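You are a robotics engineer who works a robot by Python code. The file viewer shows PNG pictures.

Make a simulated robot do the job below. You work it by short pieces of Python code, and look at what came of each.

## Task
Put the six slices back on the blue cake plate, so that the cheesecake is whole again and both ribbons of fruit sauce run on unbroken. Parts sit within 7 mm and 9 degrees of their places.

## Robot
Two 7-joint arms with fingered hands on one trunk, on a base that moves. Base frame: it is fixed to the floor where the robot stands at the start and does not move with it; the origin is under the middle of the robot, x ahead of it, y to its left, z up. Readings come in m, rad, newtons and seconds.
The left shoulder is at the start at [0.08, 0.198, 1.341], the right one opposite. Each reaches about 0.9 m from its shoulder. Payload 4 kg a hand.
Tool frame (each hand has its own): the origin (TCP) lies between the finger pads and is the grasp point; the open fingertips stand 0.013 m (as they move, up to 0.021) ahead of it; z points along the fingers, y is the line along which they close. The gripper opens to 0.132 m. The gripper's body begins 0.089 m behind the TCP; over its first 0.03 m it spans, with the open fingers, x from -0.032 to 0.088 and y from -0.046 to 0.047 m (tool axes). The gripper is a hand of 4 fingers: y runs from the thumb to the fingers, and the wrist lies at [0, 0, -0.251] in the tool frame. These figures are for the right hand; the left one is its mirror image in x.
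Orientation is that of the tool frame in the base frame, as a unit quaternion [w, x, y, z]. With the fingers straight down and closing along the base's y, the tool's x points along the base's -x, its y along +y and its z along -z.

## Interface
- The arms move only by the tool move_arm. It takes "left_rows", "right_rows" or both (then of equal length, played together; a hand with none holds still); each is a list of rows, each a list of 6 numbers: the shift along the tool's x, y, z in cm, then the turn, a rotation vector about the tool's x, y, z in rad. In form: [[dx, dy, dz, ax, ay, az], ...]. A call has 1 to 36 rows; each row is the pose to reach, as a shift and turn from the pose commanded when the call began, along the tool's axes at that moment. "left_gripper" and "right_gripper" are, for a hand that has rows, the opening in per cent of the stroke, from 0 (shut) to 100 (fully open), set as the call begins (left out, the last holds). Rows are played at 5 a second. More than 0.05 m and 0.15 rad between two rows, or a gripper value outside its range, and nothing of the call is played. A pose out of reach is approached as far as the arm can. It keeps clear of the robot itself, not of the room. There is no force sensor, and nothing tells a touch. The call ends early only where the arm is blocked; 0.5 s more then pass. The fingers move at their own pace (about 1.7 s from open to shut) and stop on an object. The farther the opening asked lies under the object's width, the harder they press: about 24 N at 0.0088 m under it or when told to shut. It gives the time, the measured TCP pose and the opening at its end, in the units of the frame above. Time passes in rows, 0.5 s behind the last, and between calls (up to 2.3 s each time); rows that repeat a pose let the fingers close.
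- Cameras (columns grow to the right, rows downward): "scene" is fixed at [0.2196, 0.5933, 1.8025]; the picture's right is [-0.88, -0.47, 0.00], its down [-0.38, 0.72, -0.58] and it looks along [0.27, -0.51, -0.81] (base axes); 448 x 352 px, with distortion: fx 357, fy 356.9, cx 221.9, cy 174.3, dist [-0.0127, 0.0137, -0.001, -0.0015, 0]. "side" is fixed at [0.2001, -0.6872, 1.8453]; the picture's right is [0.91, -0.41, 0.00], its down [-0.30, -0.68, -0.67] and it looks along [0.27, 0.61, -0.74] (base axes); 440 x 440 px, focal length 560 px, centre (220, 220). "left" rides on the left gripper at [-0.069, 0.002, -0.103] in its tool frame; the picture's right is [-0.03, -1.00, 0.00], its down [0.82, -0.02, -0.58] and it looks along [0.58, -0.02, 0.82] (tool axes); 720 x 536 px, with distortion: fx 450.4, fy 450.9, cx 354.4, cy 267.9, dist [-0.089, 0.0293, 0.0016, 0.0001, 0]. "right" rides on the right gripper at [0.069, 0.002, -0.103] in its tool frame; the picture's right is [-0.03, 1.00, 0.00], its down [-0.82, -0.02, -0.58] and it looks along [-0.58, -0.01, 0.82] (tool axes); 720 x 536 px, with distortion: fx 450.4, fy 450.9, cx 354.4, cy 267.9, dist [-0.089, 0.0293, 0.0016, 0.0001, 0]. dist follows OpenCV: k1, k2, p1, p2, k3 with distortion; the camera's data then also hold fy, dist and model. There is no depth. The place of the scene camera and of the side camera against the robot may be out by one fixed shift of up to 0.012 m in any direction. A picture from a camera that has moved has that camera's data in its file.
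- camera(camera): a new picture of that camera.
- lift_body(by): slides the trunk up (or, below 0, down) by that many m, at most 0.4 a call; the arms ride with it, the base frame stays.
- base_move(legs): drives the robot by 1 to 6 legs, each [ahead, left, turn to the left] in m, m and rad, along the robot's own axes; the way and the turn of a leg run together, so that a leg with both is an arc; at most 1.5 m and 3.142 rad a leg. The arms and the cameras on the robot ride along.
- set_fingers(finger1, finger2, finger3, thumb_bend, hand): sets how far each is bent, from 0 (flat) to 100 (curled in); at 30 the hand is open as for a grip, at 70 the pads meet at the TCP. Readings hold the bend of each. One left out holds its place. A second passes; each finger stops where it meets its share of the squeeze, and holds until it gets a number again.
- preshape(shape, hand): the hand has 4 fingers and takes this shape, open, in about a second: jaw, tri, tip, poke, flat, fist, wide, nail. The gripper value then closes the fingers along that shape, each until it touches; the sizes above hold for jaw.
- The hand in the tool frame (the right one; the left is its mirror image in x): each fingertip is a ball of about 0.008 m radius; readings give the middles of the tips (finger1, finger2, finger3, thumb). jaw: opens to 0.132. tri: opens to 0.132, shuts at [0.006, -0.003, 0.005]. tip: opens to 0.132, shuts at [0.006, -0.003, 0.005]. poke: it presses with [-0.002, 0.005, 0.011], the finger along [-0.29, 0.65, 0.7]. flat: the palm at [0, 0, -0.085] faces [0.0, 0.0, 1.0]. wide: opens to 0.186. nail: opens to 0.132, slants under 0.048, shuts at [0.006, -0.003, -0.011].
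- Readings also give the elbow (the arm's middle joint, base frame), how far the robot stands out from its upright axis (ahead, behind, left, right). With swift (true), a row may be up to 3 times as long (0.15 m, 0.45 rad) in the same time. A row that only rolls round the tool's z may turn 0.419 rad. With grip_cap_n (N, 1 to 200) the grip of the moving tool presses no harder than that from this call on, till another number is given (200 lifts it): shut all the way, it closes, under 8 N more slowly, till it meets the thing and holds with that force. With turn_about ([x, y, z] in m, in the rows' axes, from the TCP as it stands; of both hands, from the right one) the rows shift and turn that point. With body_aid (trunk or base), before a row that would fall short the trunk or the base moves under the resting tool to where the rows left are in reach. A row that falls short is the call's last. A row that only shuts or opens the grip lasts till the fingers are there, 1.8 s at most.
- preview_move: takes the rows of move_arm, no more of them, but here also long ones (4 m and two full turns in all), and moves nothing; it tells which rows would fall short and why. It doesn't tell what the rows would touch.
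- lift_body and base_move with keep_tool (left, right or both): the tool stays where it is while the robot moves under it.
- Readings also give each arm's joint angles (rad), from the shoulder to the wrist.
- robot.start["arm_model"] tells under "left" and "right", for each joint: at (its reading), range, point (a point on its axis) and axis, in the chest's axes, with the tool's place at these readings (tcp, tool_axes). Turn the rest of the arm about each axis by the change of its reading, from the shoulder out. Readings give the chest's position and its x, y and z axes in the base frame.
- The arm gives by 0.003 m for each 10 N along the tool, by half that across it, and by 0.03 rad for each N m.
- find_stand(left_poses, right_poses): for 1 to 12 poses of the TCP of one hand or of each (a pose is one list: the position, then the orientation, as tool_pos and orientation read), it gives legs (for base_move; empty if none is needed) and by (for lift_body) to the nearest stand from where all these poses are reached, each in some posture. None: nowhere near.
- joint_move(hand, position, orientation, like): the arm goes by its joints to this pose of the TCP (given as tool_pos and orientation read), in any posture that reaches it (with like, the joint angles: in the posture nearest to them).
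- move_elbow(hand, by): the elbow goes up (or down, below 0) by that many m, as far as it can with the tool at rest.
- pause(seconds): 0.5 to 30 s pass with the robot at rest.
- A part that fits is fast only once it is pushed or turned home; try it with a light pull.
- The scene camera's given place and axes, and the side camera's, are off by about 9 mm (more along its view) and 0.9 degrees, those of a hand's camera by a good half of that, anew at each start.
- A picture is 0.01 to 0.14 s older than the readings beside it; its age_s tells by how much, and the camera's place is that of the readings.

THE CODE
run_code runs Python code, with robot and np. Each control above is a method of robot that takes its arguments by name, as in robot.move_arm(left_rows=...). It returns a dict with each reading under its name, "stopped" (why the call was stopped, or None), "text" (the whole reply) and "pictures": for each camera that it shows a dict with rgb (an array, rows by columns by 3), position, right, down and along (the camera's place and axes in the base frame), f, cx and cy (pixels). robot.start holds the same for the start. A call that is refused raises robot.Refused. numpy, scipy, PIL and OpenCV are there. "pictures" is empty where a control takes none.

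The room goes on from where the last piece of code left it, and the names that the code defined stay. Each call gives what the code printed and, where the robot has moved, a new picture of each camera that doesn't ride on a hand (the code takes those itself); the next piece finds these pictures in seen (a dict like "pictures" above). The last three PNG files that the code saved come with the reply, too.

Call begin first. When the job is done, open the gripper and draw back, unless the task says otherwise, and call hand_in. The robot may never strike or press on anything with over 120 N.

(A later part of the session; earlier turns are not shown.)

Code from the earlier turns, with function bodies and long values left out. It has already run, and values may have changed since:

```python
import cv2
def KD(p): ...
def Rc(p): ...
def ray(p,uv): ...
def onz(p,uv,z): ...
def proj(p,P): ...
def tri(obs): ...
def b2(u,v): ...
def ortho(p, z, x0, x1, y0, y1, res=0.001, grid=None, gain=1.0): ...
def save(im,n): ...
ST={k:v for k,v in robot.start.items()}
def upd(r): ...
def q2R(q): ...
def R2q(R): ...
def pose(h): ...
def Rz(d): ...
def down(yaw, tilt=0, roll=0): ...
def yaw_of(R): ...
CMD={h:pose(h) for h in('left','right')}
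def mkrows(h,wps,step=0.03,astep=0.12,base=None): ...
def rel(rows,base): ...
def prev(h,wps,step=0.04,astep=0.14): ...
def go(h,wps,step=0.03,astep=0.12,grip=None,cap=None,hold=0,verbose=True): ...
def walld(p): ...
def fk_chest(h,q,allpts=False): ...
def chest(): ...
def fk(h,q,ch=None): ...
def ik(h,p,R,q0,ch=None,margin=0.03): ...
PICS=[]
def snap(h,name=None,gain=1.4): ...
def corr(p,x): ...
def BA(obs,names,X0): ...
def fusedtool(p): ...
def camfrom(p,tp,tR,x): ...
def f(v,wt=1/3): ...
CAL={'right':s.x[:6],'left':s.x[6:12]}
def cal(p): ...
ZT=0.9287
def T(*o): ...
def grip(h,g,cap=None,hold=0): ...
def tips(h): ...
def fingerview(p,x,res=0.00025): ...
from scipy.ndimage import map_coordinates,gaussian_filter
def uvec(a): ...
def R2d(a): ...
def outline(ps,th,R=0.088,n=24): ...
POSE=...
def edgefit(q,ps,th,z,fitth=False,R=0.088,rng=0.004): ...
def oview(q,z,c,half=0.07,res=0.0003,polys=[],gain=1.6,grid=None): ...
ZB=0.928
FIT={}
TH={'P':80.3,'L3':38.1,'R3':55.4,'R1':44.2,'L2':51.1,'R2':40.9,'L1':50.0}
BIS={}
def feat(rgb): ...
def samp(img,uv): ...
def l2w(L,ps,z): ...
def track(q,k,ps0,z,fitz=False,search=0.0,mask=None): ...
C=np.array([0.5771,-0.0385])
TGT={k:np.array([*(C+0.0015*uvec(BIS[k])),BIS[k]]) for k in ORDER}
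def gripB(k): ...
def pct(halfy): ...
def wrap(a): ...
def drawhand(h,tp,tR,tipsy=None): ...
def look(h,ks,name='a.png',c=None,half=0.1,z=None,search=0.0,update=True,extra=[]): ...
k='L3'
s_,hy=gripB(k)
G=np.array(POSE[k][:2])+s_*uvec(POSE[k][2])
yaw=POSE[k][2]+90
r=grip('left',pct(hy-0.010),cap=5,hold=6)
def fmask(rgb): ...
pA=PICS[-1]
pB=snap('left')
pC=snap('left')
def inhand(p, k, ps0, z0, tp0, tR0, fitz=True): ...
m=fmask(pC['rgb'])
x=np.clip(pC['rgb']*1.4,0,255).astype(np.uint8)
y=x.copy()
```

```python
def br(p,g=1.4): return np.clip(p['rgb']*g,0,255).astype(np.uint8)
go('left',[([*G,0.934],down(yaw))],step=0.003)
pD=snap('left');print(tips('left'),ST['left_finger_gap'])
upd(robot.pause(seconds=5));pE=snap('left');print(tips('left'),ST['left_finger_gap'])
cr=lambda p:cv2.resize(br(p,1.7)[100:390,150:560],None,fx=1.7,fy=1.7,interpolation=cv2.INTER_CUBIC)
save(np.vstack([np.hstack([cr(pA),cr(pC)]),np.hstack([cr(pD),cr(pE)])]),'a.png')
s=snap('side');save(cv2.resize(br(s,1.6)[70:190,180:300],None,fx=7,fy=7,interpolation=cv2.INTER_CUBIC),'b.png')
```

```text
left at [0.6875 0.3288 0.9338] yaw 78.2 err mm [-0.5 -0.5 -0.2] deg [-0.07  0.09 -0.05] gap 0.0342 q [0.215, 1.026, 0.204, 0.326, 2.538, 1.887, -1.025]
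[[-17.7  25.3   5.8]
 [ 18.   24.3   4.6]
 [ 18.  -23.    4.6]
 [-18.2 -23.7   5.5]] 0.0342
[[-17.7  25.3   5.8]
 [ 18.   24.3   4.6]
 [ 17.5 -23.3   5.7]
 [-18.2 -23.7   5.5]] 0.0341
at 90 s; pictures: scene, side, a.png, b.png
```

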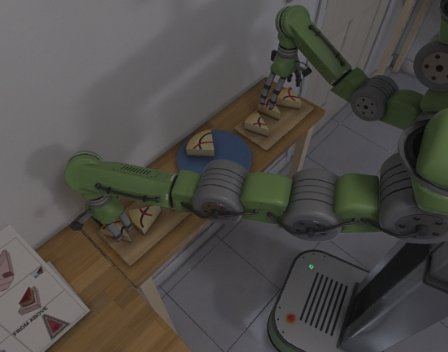

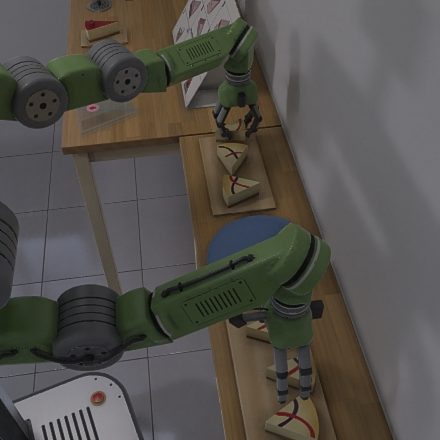

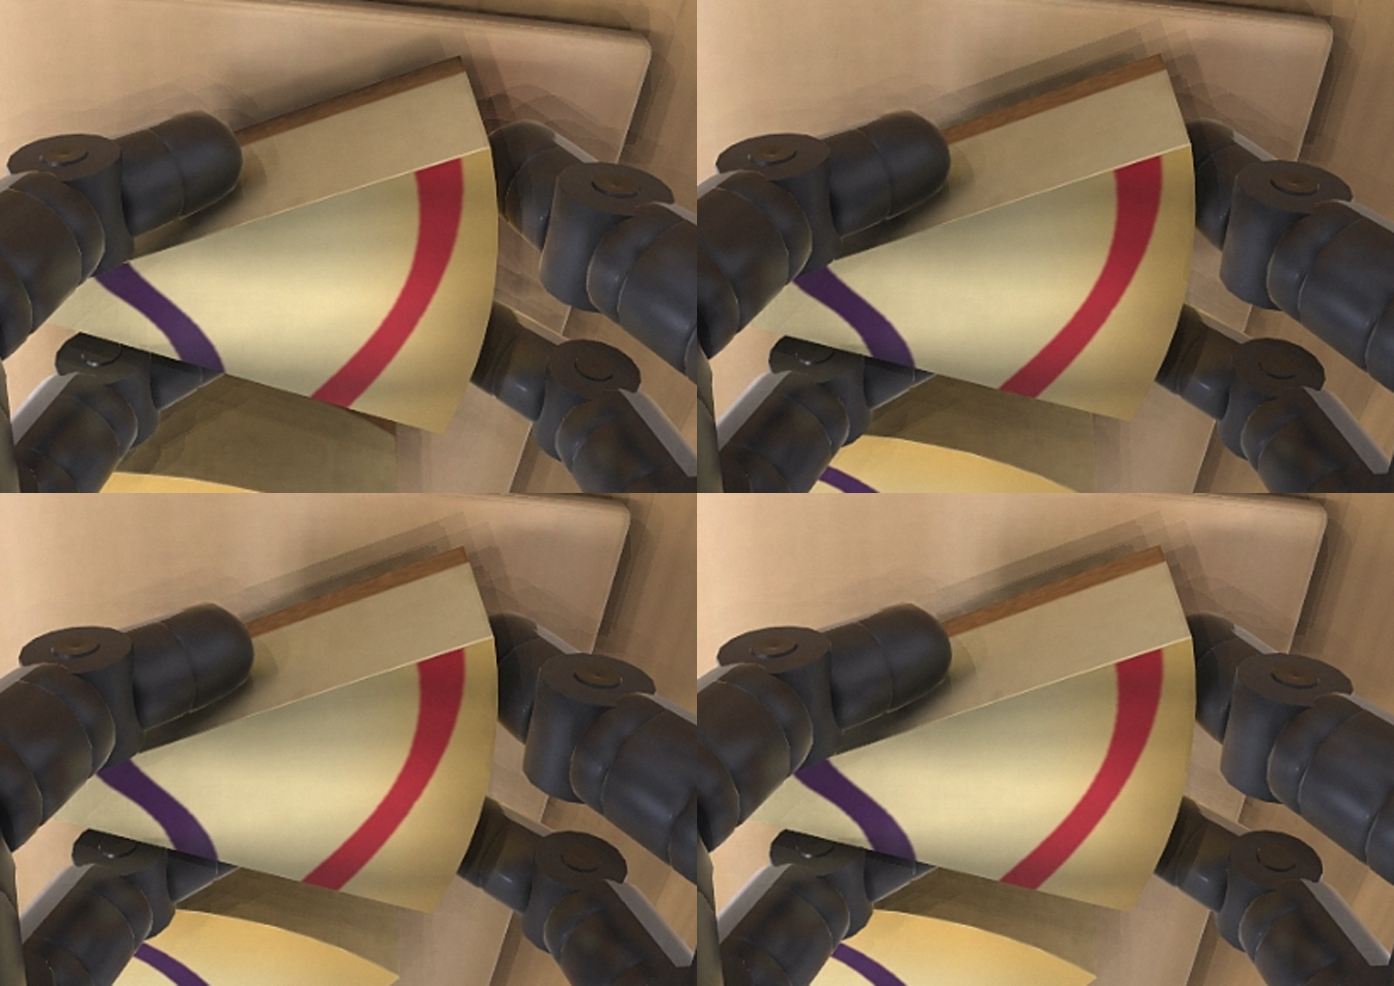

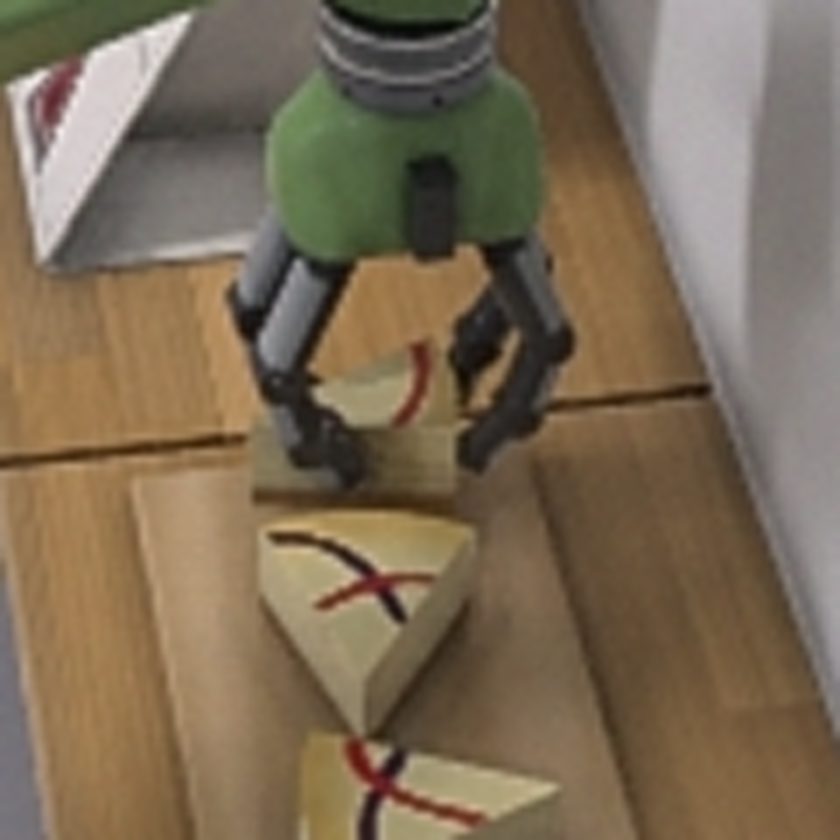

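```python
def rel2(ps,G,yaw): return np.r_[R2d(-yaw)@(np.array(ps[:2])-G),ps[2]-yaw]
def toolfor(rl,ps):
    y=ps[2]-rl[2];return np.array(ps[:2])-R2d(y)@rl[:2],y
RL=rel2([0.625,0.3428,-11.4],G,yaw)
SET=TGT['L3']+np.r_[0.028*uvec(BIS['L3']-TH['L3']/2+90),0]
G2,y2=toolfor(RL,SET);print(G2,y2)
go('left',[([*G,0.98],down(yaw))],step=0.008)
go('left',[([*G2,0.98],down(y2))],step=0.015,astep=0.05)
POSE['L3']=list(SET)
def ghost(k,ps=None,col=(255,255,0)): return (outline(TGT[k] if ps is None else ps,TH[k]),col)
look('left',['P'],c=C,half=0.13,extra=[ghost('L3',SET)],update=False);print(tips('left'))
```

```text
[0.614  0.0317] 133.08031275098148
left at [0.6874 0.3298 0.9794] yaw 78.1 err mm [-0.6  0.5 -0.6] deg [ 0.    0.   -0.14] gap 0.0341 q [0.215, 0.976, 0.372, 0.314, 2.459, 2.04, -1.105]
left at [0.6144 0.0313 0.9793] yaw 133.0 err mm [ 0.4 -0.4 -0.7] deg [-0.11  0.05 -0.11] gap 0.0324 q [-0.3, 0.543, 0.648, 0.723, 2.19, 2.459, 0.098]
P [ 0.5797 -0.0655  1.489 ] res 0.212 seen 1.00 | to target: apex [  1.2 -26.6] mid [ 3.3 -9.9] deg 17.3
[[-18.1  24.1   5. ]
 [ 17.9  22.7   4.5]
 [ 17.5 -23.3   5.7]
 [-18.2 -23.7   5.5]]
at 98 s; pictures: scene, side, a.png
```

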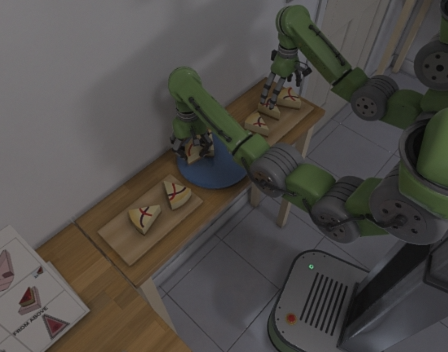

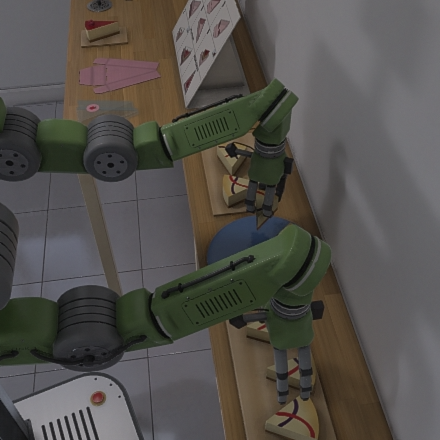

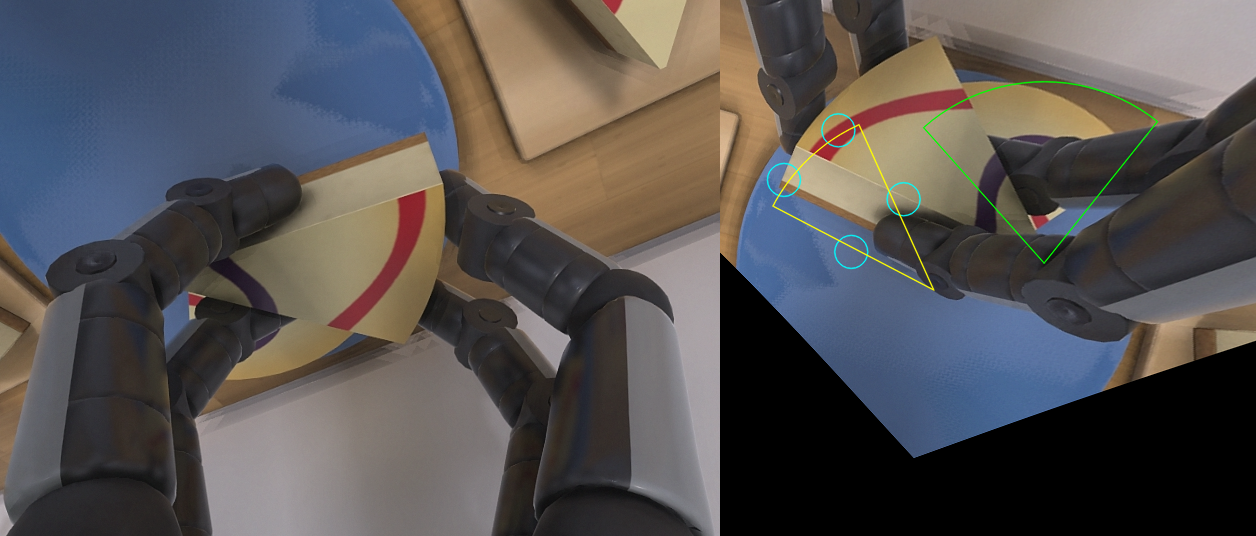

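```python
go('left',[([*G2,0.925],down(y2))],step=0.008)
p1=snap('left')
go('left',[([*G2,0.9195],down(y2))],step=0.002)
p2=snap('left');print(tips('left'))
save(np.hstack([br(p1,1.6),br(p2,1.6)]),'a.png')
```

```text
left at [0.6139 0.033  0.9251] yaw 133.0 err mm [-0.1  1.3  0.1] deg [-0.21  0.09 -0.11] gap 0.0324 q [-0.3, 0.548, 0.494, 0.771, 2.318, 2.279, 0.223]
left at [0.6147 0.0322 0.9184] yaw 133.0 err mm [ 0.7  0.5 -1.1] deg [-0.11  0.05 -0.11] gap 0.0324 q [-0.298, 0.552, 0.476, 0.771, 2.334, 2.255, 0.237]
[[-18.1  24.1   5. ]
 [ 17.7  22.5   5. ]
 [ 17.5 -23.3   5.7]
 [-18.7 -25.1   5.2]]
at 101 s; pictures: scene, side, a.png
```

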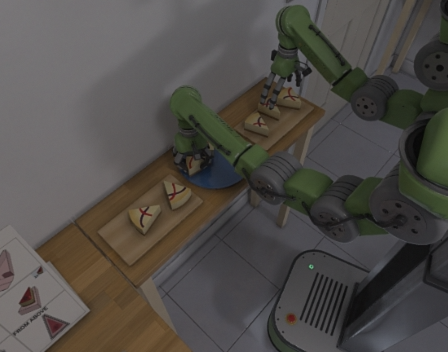

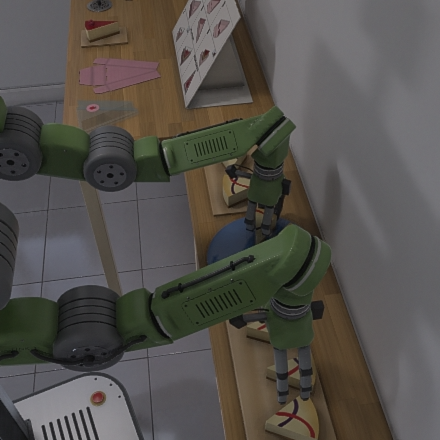

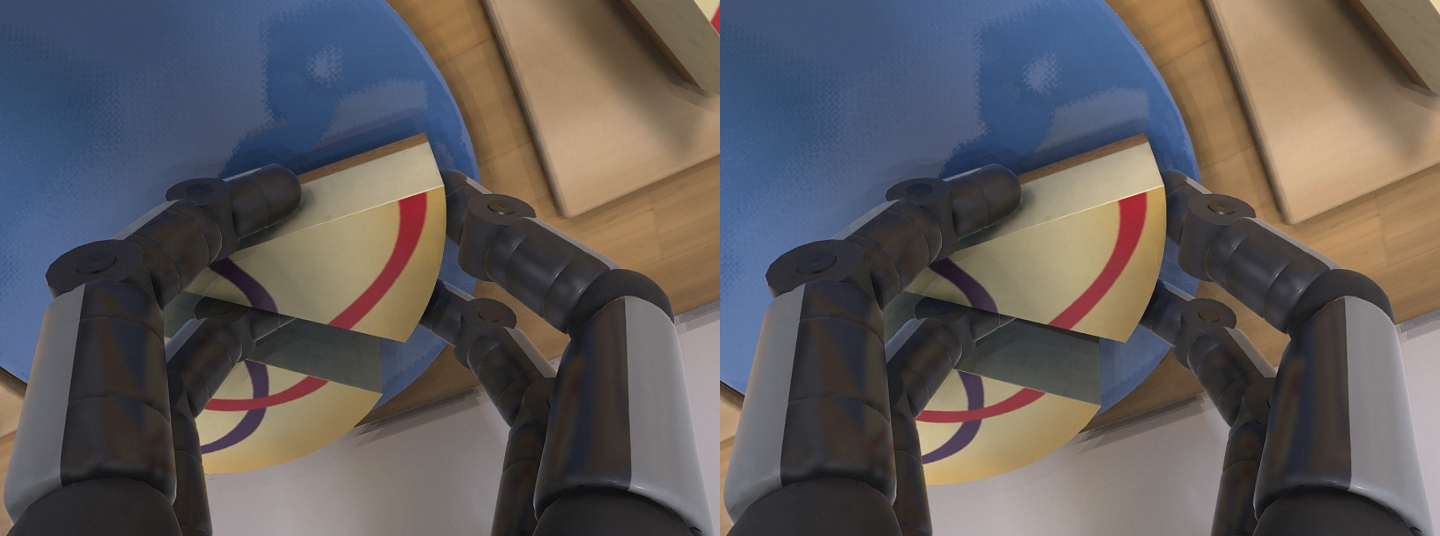

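```python
go('left',[([*G2,0.918],down(y2))],step=0.002)
p3=snap('left')
grip('left',pct(hy+0.005),hold=4);p4=snap('left');print(tips('left'))
save(np.vstack([np.hstack([cr(p2),cr(p3)]),np.hstack([cr(p4),cr(p4)*0])]),'b.png')
go('left',[([*G2,0.975],down(y2))],step=0.008)
def look(h,ks,name='a.png',c=None,half=0.1,z=None,search=0.0,update=True,extra=[]):
    upd(robot.pause(seconds=0.5));p=snap(h);q=cal(p);polys=[];out={};m=fmask(p['rgb'])
    for k in ks:
        zz=z or ZT
        ps,_,e,fr=track(q,k,POSE[k],zz,search=search,mask=m)
        d=ps-TGT[k];d[2]=wrap(d[2]);dc=l2w(np.array([[0.056,0]]),ps,0)-l2w(np.array([[0.056,0]]),TGT[k],0)
        print(k,ps,'res %.3f seen %.2f'%(e,fr),'| to target: apex',(d[:2]*1000).round(1),'mid',(dc[0,:2]*1000).round(1),'deg %.1f'%d[2]);out[k]=ps
        if update and k!='P' and e<0.1: POSE[k]=list(ps)
        polys.append((outline(ps,TH[k]),(0,255,0)))
    tp,tR=fusedtool(p)
    if c is None: c=tp[:2]
    o=oview(q,z or ZT,c,half=half,res=2*half/700,polys=polys+drawhand(h,tp,tR)+extra)[:700,:700]
    im=np.zeros((700,720,3),np.uint8);im[:536]=br(p)
    if name: save(np.hstack([im,o]),name)
    return out
go('left',[([0.585,0.005,0.985],down(y2))],grip=100)
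look('left',['P','L3'],c=C,half=0.13,extra=[ghost('L3')])
```

```text
left at [0.6136 0.0315 0.9176] yaw 133.0 err mm [-0.4 -0.2 -0.4] deg [-0.11  0.05 -0.11] gap 0.0324 q [-0.3, 0.553, 0.473, 0.771, 2.337, 2.25, 0.241]
[[-18.3  38.5   5.7]
 [ 18.2  39.7   5.8]
 [ 17.7 -37.9   5. ]
 [-19.1 -39.8   6.2]]
left at [0.615  0.0328 0.9742] yaw 133.0 err mm [ 1.   1.1 -0.8] deg [-0.11  0.05 -0.11] gap 0.0608 q [-0.298, 0.545, 0.628, 0.735, 2.197, 2.449, 0.103]
left at [0.5851 0.0048 0.9846] yaw 133.0 err mm [ 0.1 -0.2 -0.4] deg [-0.15 -0.06 -0.11] gap 0.1221 q [-0.363, 0.443, 0.745, 0.771, 2.117, 2.553, 0.086]
P [  0.5795  -0.0388 -15.9107] res 0.053 seen 0.94 | to target: apex [1.  0.1] mid [0.9 0. ] deg -0.1
L3 [ 0.5538 -0.0219 40.7418] res 0.034 seen 0.90 | to target: apex [-24.4  15.6] mid [-22.7  13.7] deg -2.7
at 107 s; pictures: scene, side, b.png, a.png
```

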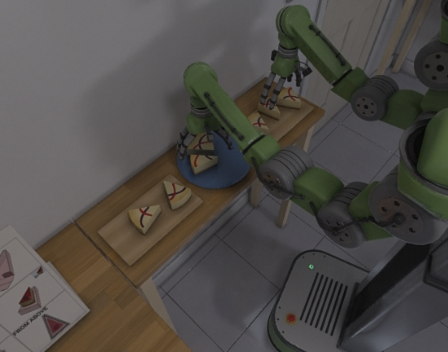

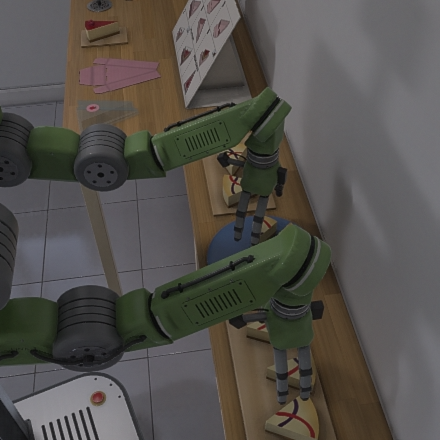

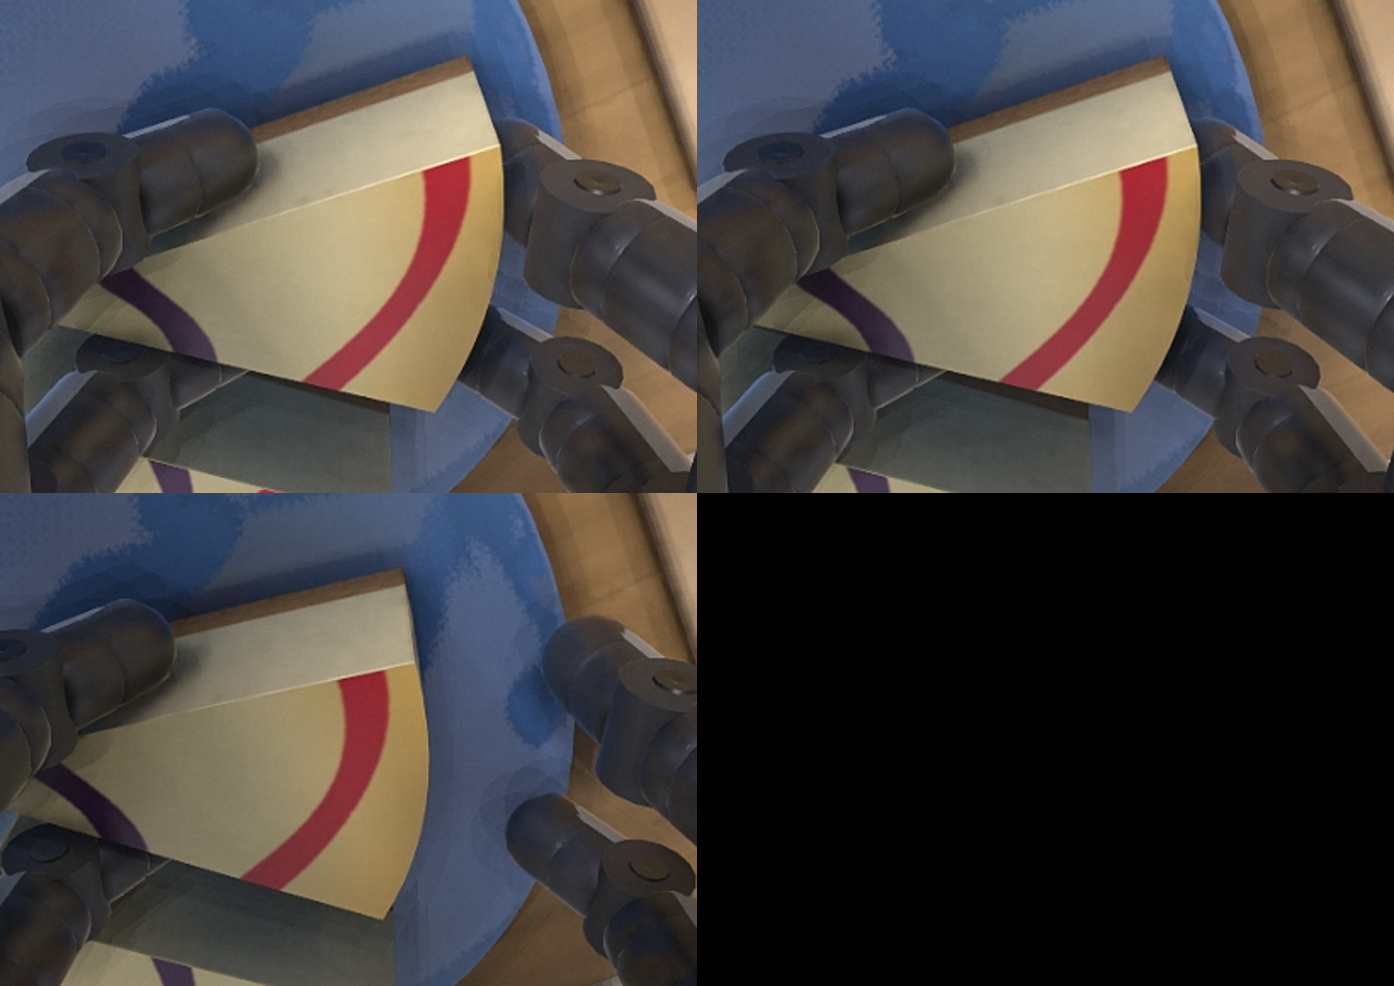

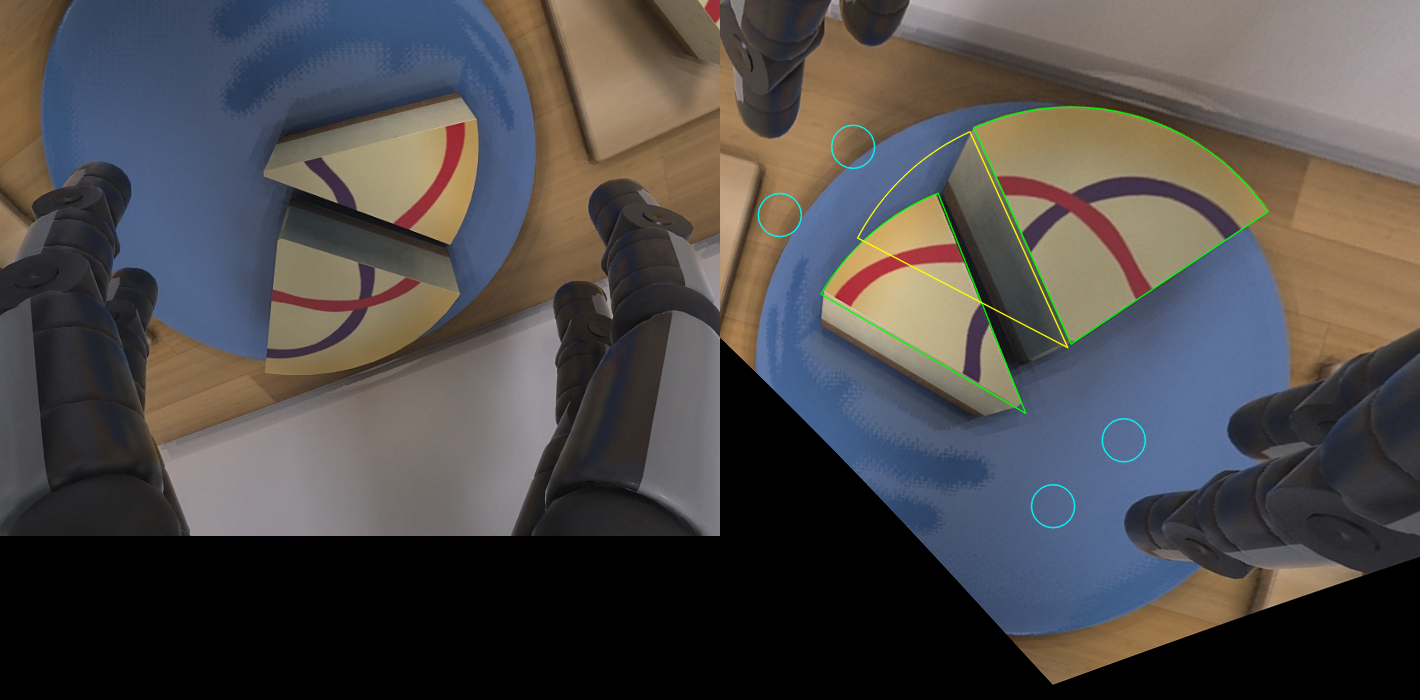

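```python
FX={'right':[0.018,-0.018,-0.018,0.018],'left':[-0.018,0.018,0.018,-0.018]};FS=[1,1,-1,-1];FN=['finger1','finger2','finger3','thumb_bend']
def y2b(y): return float(np.clip(30+(0.074-abs(y))/0.00165,0,100))
def planC(h,k,ps,side,beta,phi1,yawnear,rb=0.007):
    # side=+1: the free face is the counter-clockwise edge. Frame A: x along the bare face, y toward the free face
    th=TH[k];Rr=0.088+rb;l1=Rr*np.sin(np.radians(phi1+beta));pts=[];info=[]
    u=uvec(-beta);v=uvec(90-beta);g=np.radians(th+beta)
    for l in(l1,l1+0.036):
        ur=np.sqrt(Rr**2-l**2);t=(l-rb*np.cos(g))/np.sin(g);ub=t*np.cos(g)-rb*np.sin(g)
        pts+=[(ur,l),(ub,l)];info.append((round(np.degrees(np.arcsin(l/Rr))-beta,1),round(t*1000,1)))
    pts=np.array(pts);uc=pts[:,0].mean();lc=l1+0.018
    aA=ps[2]-side*th/2
    def W(a,b): p=a*u+b*v;return np.array(ps[:2])+R2d(aA)@np.array([p[0],side*p[1]])
    G=W(uc,lc);ax=aA-side*beta
    yaw=min((ax-90+180*n for n in range(-4,5)),key=lambda y:abs(y-yawnear))
    Rt=down(yaw);T=np.array([Rt[:2,:2].T@(W(*p)-G) for p in pts]);ys=[];role=[]
    for fx,fs in zip(FX[h],FS):
        j=[i for i in range(4) if abs(T[i,0]-fx)<1e-4 and T[i,1]*fs>0][0];ys.append(abs(T[j,1]));role.append(['rim1','face1','rim2','face2'][j])
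    print('G',G,'yaw %.1f'%yaw,'phi,t',info,'tips',(np.array(ys)*1000).round(1),role)
    return G,yaw,np.array(ys),role
def setf(h,ys):
    r=upd(robot.set_fingers(hand=h,**{n:y2b(y) if y>=0 else 75. for n,y in zip(FN,ys) if y is not None}));print('tips',tips(h).round(1).tolist(),ST[h+'_bend'],r['stopped']);return r
POSE['L3']=[0.5538,-0.0219,41.3]
G,yaw,ys,role=planC('left','L3',POSE['L3'],1,12,5.5,100)
go('left',[([*G,0.96],down(yaw))])
setf('left',ys+0.009)
look('left',['P','L3'],c=C,half=0.13,extra=[ghost('L3')])
```

```text
G [0.5996 0.0337] yaw 100.2 phi,t [(np.float64(5.5), np.float64(31.4)), (np.float64(30.8), np.float64(78.3))] tips [10.1 40.2 35.6 14.7] ['face2', 'face1', 'rim1', 'rim2']
left at [0.5996 0.0342 0.9605] yaw 100.4 err mm [-0.   0.5  0.5] deg [-0.18  0.15  0.14] gap 0.1314 q [-0.302, 0.435, 0.749, 0.696, 2.236, 2.4, -0.426]
tips [[-17.8, 61.3, 9.7], [18.5, 69.4, 5.7], [18.0, -70.1, 6.3], [-19.1, -55.4, 10.8]] [37.0, 33.0, 33.0, 32.0] None
P [  0.5797  -0.0388 -15.7462] res 0.061 seen 0.95 | to target: apex [1.1 0.2] mid [1.1 0.2] deg 0.1
L3 [ 0.5541 -0.0218 41.1252] res 0.033 seen 0.88 | to target: apex [-24.   15.7] mid [-22.6  14. ] deg -2.3
at 110 s; pictures: scene, side, a.png
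```

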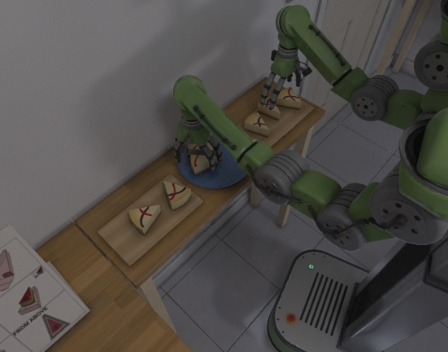

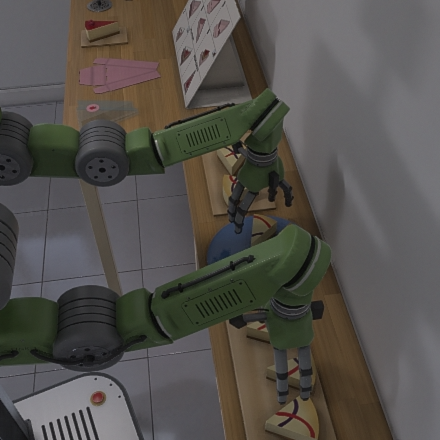

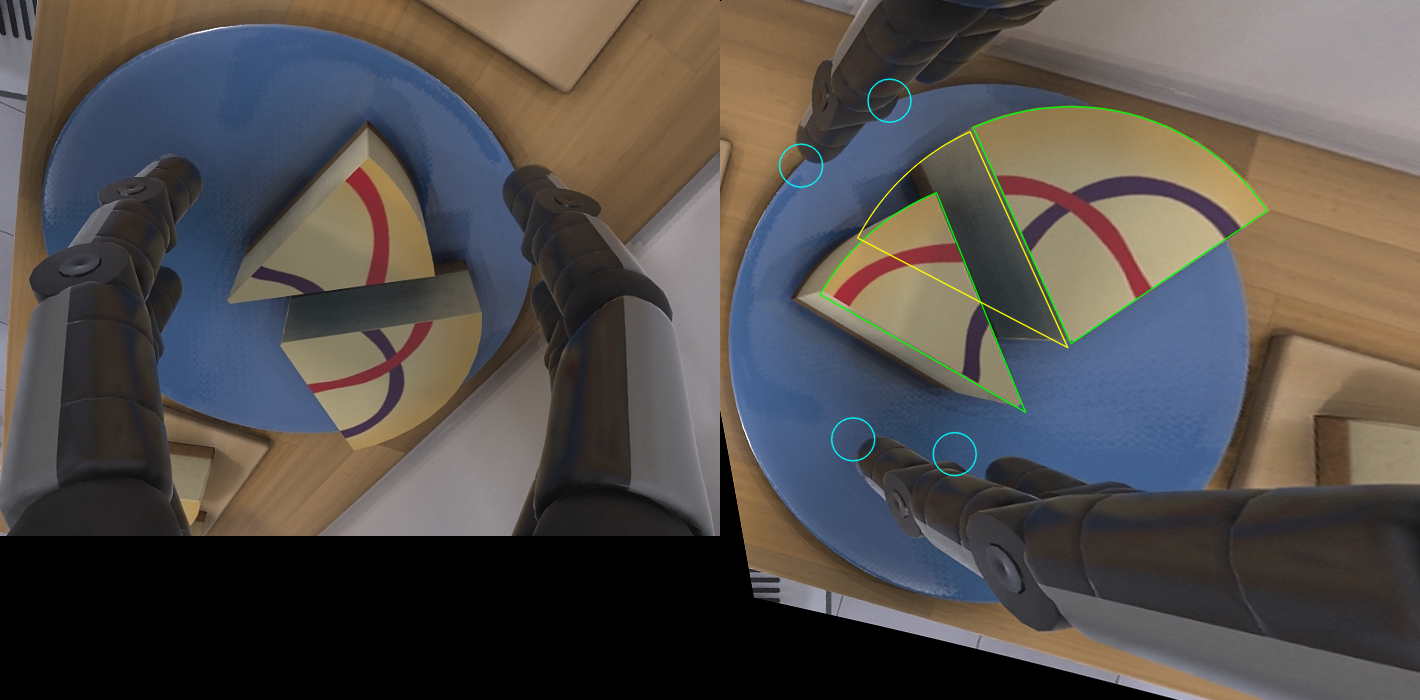

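```python
print([y2b(y) for y in ys+0.009])
for i in range(4):
    upd(robot.pause(seconds=1));print(tips('left').round(1).tolist(),ST['left_bend'])
```

```text
[63.262989760701956, 45.02015814137536, 47.80296290765125, 60.480184994426]
[[-18.6, 41.0, 13.3], [17.6, 63.4, 7.1], [17.8, -62.3, 7.0], [-18.3, -48.3, 11.3]] [48.0, 36.0, 37.0, 35.0]
[[-18.3, 38.8, 13.0], [18.4, 60.6, 7.4], [17.7, -59.4, 7.1], [-18.7, -46.1, 12.1]] [50.0, 38.0, 39.0, 61.0]
[[-18.3, 38.8, 13.0], [17.4, 59.2, 6.8], [18.0, -57.4, 6.5], [-18.0, -45.5, 11.8]] [50.0, 39.0, 40.0, 61.0]
[[-18.3, 38.8, 13.0], [18.1, 56.9, 7.1], [18.3, -55.6, 6.8], [-18.0, -45.5, 11.8]] [50.0, 40.0, 41.0, 61.0]
at 114 s; pictures: scene, side
```

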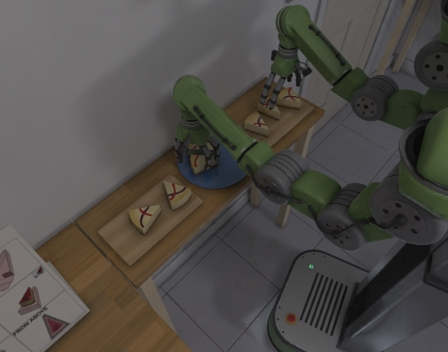

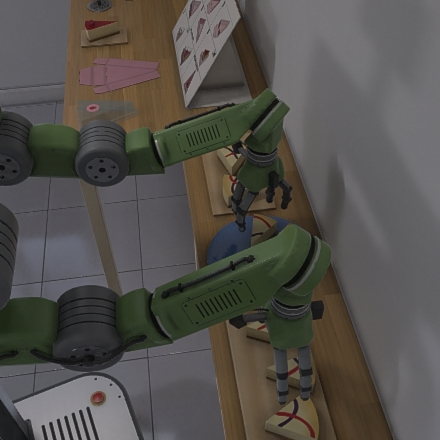

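```python
r=grip('left',70,cap=200,hold=3);print(tips('left').round(1).tolist(),ST['left_bend'])
setf('left',ys+0.009)
for i in range(3):
    upd(robot.pause(seconds=1));print(tips('left').round(1).tolist(),ST['left_bend'])
print((ys+0.009)*1000)
```

```text
[[-17.4, 53.4, 5.6], [18.1, 54.2, 5.7], [18.1, -54.0, 4.6], [-18.9, -53.1, 4.5]] [42.0, 42.0, 42.0, 42.0]
tips [[-18.1, 21.8, 6.4], [17.9, 50.1, 5.0], [18.2, -45.7, 4.6], [-18.3, -25.5, 5.2]] [62.0, 45.0, 47.0, 60.0] None
[[-18.0, 19.4, 6.6], [17.9, 50.1, 5.0], [18.2, -45.7, 4.6], [-18.3, -25.5, 5.2]] [63.0, 45.0, 47.0, 60.0]
[[-18.0, 19.4, 6.6], [17.9, 50.1, 5.0], [18.2, -45.7, 4.6], [-18.3, -25.5, 5.2]] [63.0, 45.0, 47.0, 60.0]
[[-18.0, 19.4, 6.6], [17.9, 50.1, 5.0], [18.2, -45.7, 4.6], [-18.3, -25.5, 5.2]] [63.0, 45.0, 47.0, 60.0]
[19.1161 49.2167 44.6251 23.7077]
at 120 s; pictures: scene, side
```

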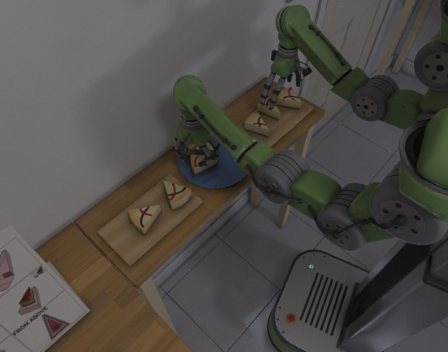

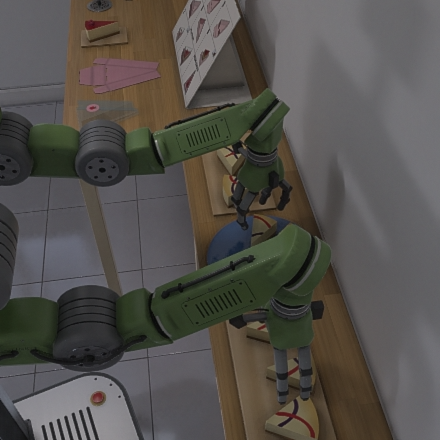

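```python
go('left',[([*G,0.921],down(yaw))],step=0.008)
look('left',['P','L3'],c=G,half=0.08,extra=[ghost('L3')],name='a.png')
setf('left',ys+0.0005)
look('left',['P','L3'],c=G,half=0.08,extra=[ghost('L3')],name='b.png');print(tips('left').round(1).tolist())
```

```text
left at [0.6005 0.0332 0.9223] yaw 100.6 err mm [ 0.9 -0.5  1.3] deg [-0.09  0.07  0.3 ] gap 0.0297 q [-0.302, 0.442, 0.635, 0.733, 2.321, 2.274, -0.337]
P [  0.5797  -0.0381 -15.9554] res 0.061 seen 0.92 | to target: apex [1.2 0.8] mid [1.1 0.6] deg -0.2
L3 [ 0.5545 -0.0216 41.3006] res 0.045 seen 0.88 | to target: apex [-23.7  15.8] mid [-22.3  14.3] deg -2.1
tips [[-18.2, 10.2, 6.0], [18.5, 41.2, 5.1], [17.5, -36.5, 5.0], [-19.3, -16.7, 5.1]] [68.0, 50.0, 53.0, 65.0] None
P [  0.5797  -0.0381 -15.9527] res 0.060 seen 0.92 | to target: apex [1.2 0.8] mid [1.1 0.7] deg -0.2
L3 [ 0.5544 -0.0216 41.2608] res 0.050 seen 0.87 | to target: apex [-23.8  15.9] mid [-22.3  14.3] deg -2.1
[[-18.2, 10.2, 6.0], [18.5, 41.2, 5.1], [17.5, -36.5, 5.0], [-19.3, -16.7, 5.1]]
at 123 s; pictures: scene, side, a.png, b.png
```

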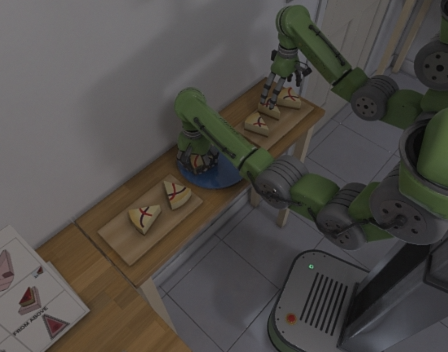

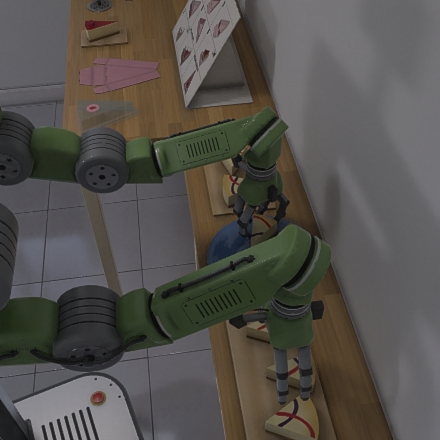

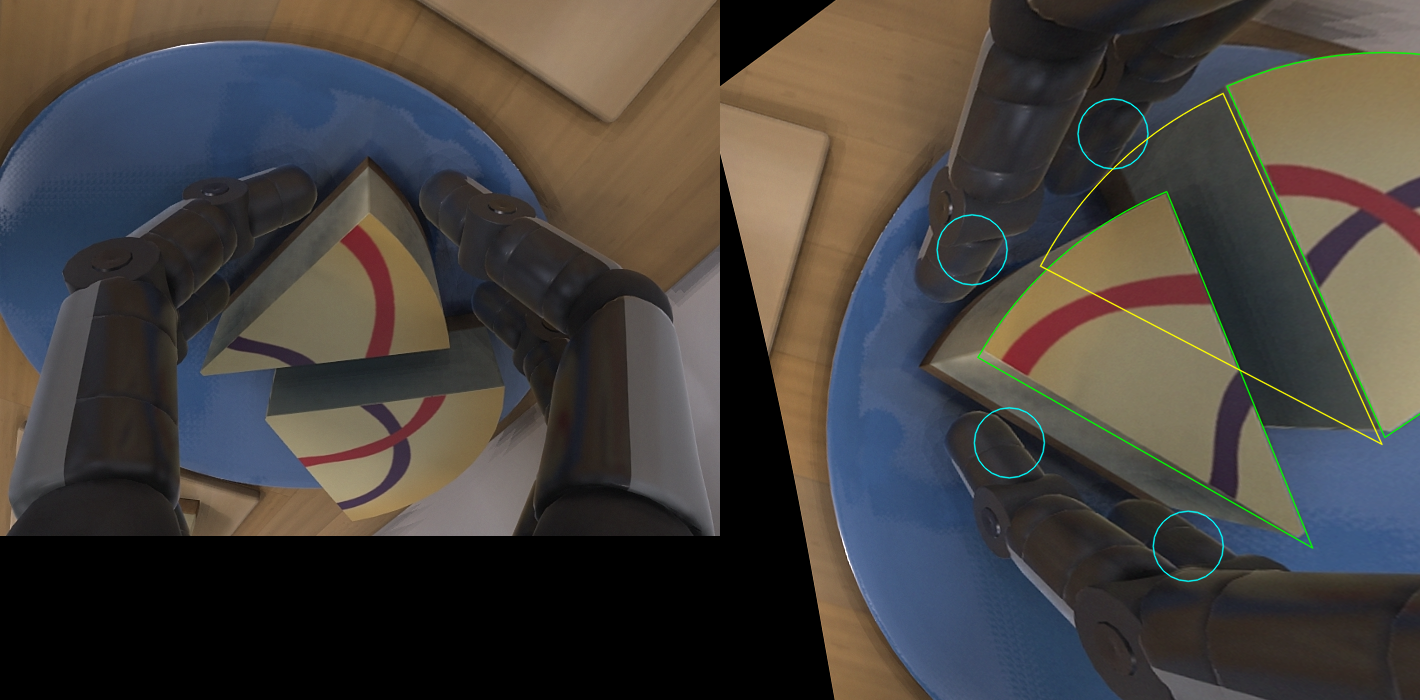

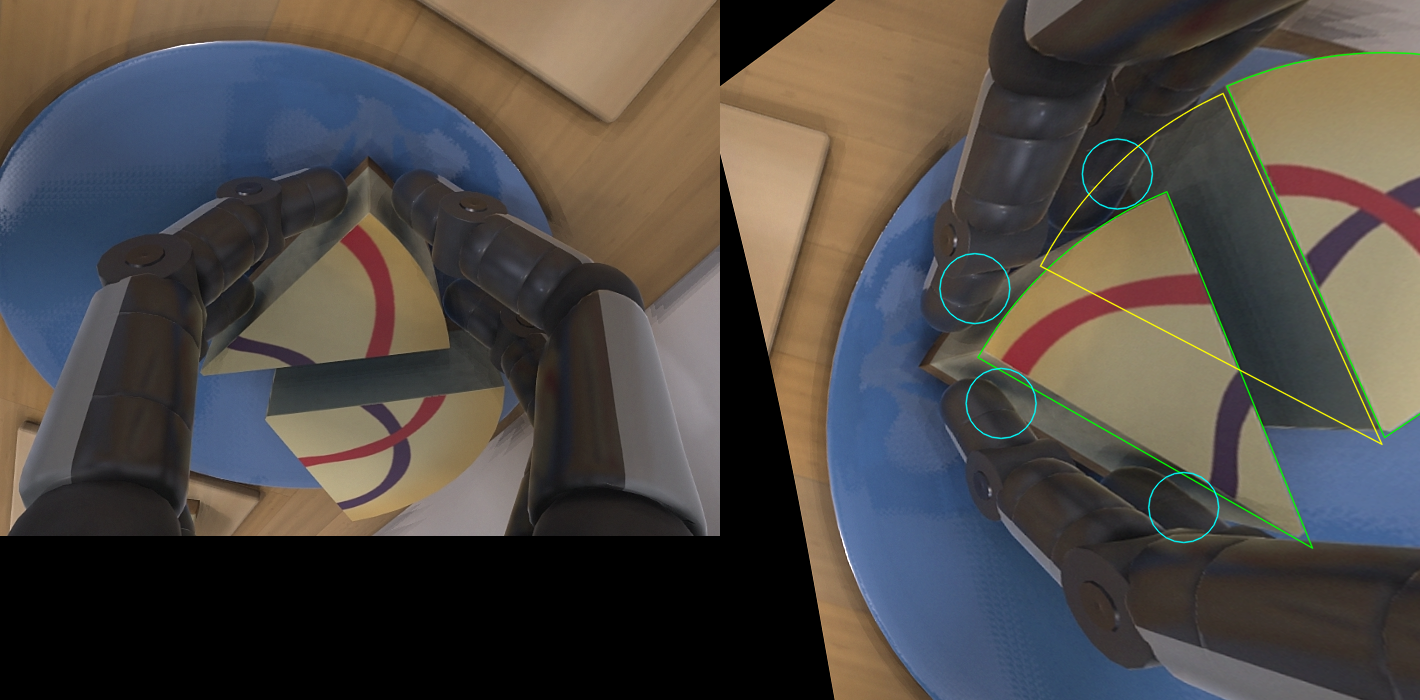

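```python
def curtool(h): return CMD[h][0][:2].copy(),yaw_of(CMD[h][1]),CMD[h][0][2]
def slide(h,ps,tg,short=0.0,step=0.003):
    G,y,z=curtool(h);rl=rel2(ps,G,y);tg=np.array(tg,float).copy();tg[2]=ps[2]+wrap(tg[2]-ps[2])
    G2,y2=toolfor(rl,tg);d=G2-G;n=np.linalg.norm(d)
    if n>1e-6: G2=G2-d/n*min(short,n)
    print('slide',((G2-G)*1000).round(1),'deg %.1f'%(y2-y))
    return go(h,[([*G2,z],down(y2))],step=step,astep=0.02)
slide('left',[0.5538,-0.0221,41.3],TGT['L3'],short=0.006)
o=look('left',['P'],c=C+0.04*uvec(30),half=0.08,extra=[ghost('L3')],name=None)
POSE['L3']=list(TGT['L3']+[-0.006,0.004,0])
o=look('left',['P','L3'],c=C+0.04*uvec(30),half=0.08,extra=[ghost('L3')],name='a.png');print(tips('left').round(1).tolist())
```

```text
slide [ 17.2 -10.6] deg 2.1
left at [0.6164 0.0235 0.9214] yaw 102.2 err mm [-0.4  0.4  0.4] deg [ 0.14  0.18 -0.17] gap 0.0127 q [-0.314, 0.569, 0.529, 0.667, 2.36, 2.206, -0.253]
P [  0.5785  -0.0376 -15.7849] res 0.063 seen 0.99 | to target: apex [-0.   1.4] mid [-0.   1.4] deg 0.0
P [  0.5785  -0.0376 -15.8115] res 0.063 seen 0.98 | to target: apex [-0.1  1.3] mid [-0.1  1.3] deg -0.0
L3 [ 0.5729 -0.0335 44.5935] res 0.047 seen 0.93 | to target: apex [-5.3  4. ] mid [-6.1  4.8] deg 1.2
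[[-18.2, 10.2, 6.0], [18.5, 41.2, 5.1], [17.5, -36.5, 5.0], [-19.3, -16.7, 5.1]]
at 126 s; pictures: scene, side, a.png
```

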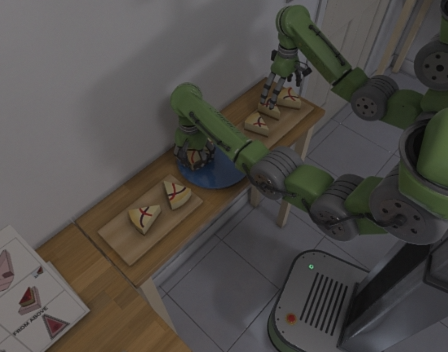

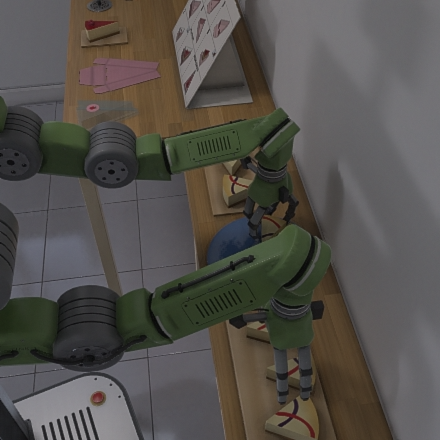

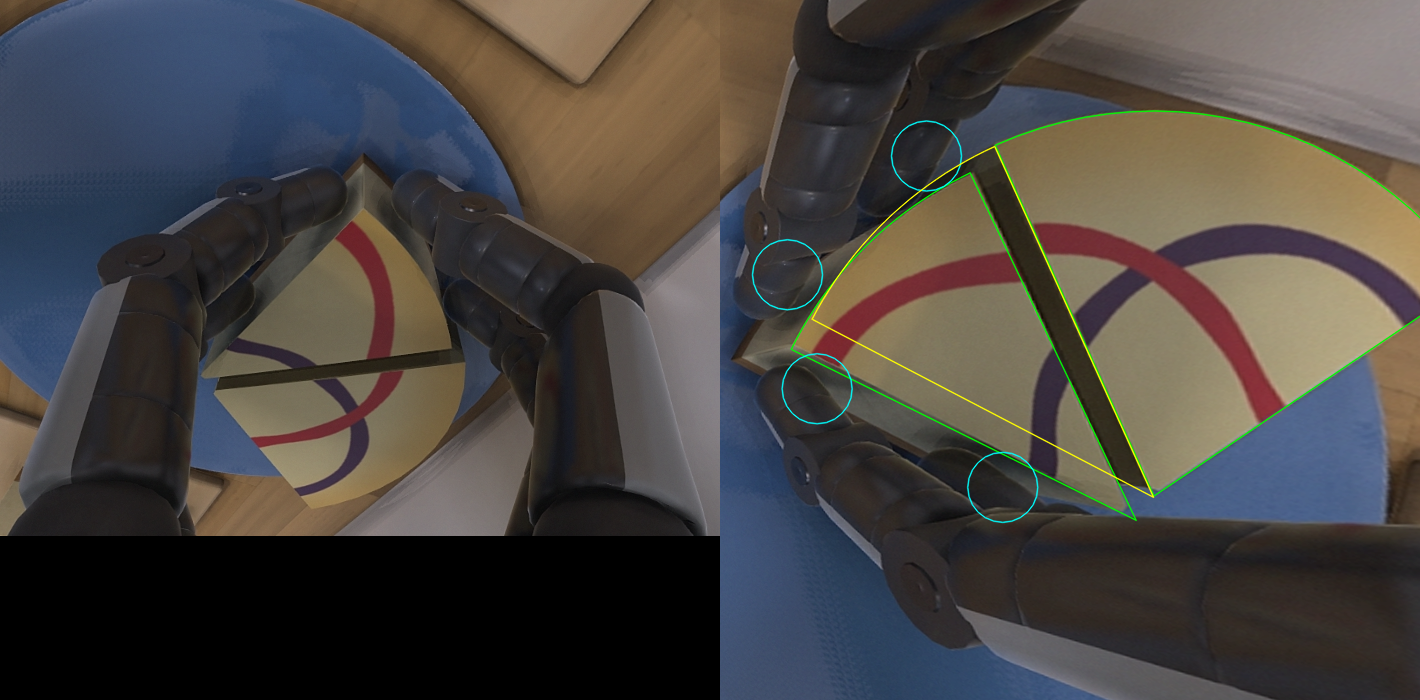

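```python
def debias(o,k,ref='P'):
    return np.array(o[k])-np.r_[(np.array(o[ref])-np.array(POSE[ref]))[:2],0]
slide('left',debias(o,'L3'),TGT['L3'],step=0.002)
POSE['L3']=list(TGT['L3'])
o=look('left',['P','L3'],c=C+0.04*uvec(30),half=0.08,extra=[],name='a.png');print(debias(o,'L3')-TGT['L3'])
```

```text
slide [ 6.3 -3.6] deg -1.2
left at [0.6229 0.019  0.9216] yaw 101.2 err mm [-0.2 -0.6  0.6] deg [-0.27  0.22  0.04] gap 0.0128 q [-0.314, 0.604, 0.499, 0.649, 2.382, 2.178, -0.253]
P [  0.5789  -0.0387 -15.8031] res 0.063 seen 0.99 | to target: apex [0.4 0.2] mid [0.4 0.2] deg -0.0
L3 [ 0.5778 -0.037  43.5853] res 0.052 seen 0.93 | to target: apex [-0.4  0.5] mid [-0.5  0.6] deg 0.2
[-0.0007  0.0003  0.1853]
at 128 s; pictures: scene, side, a.png
```

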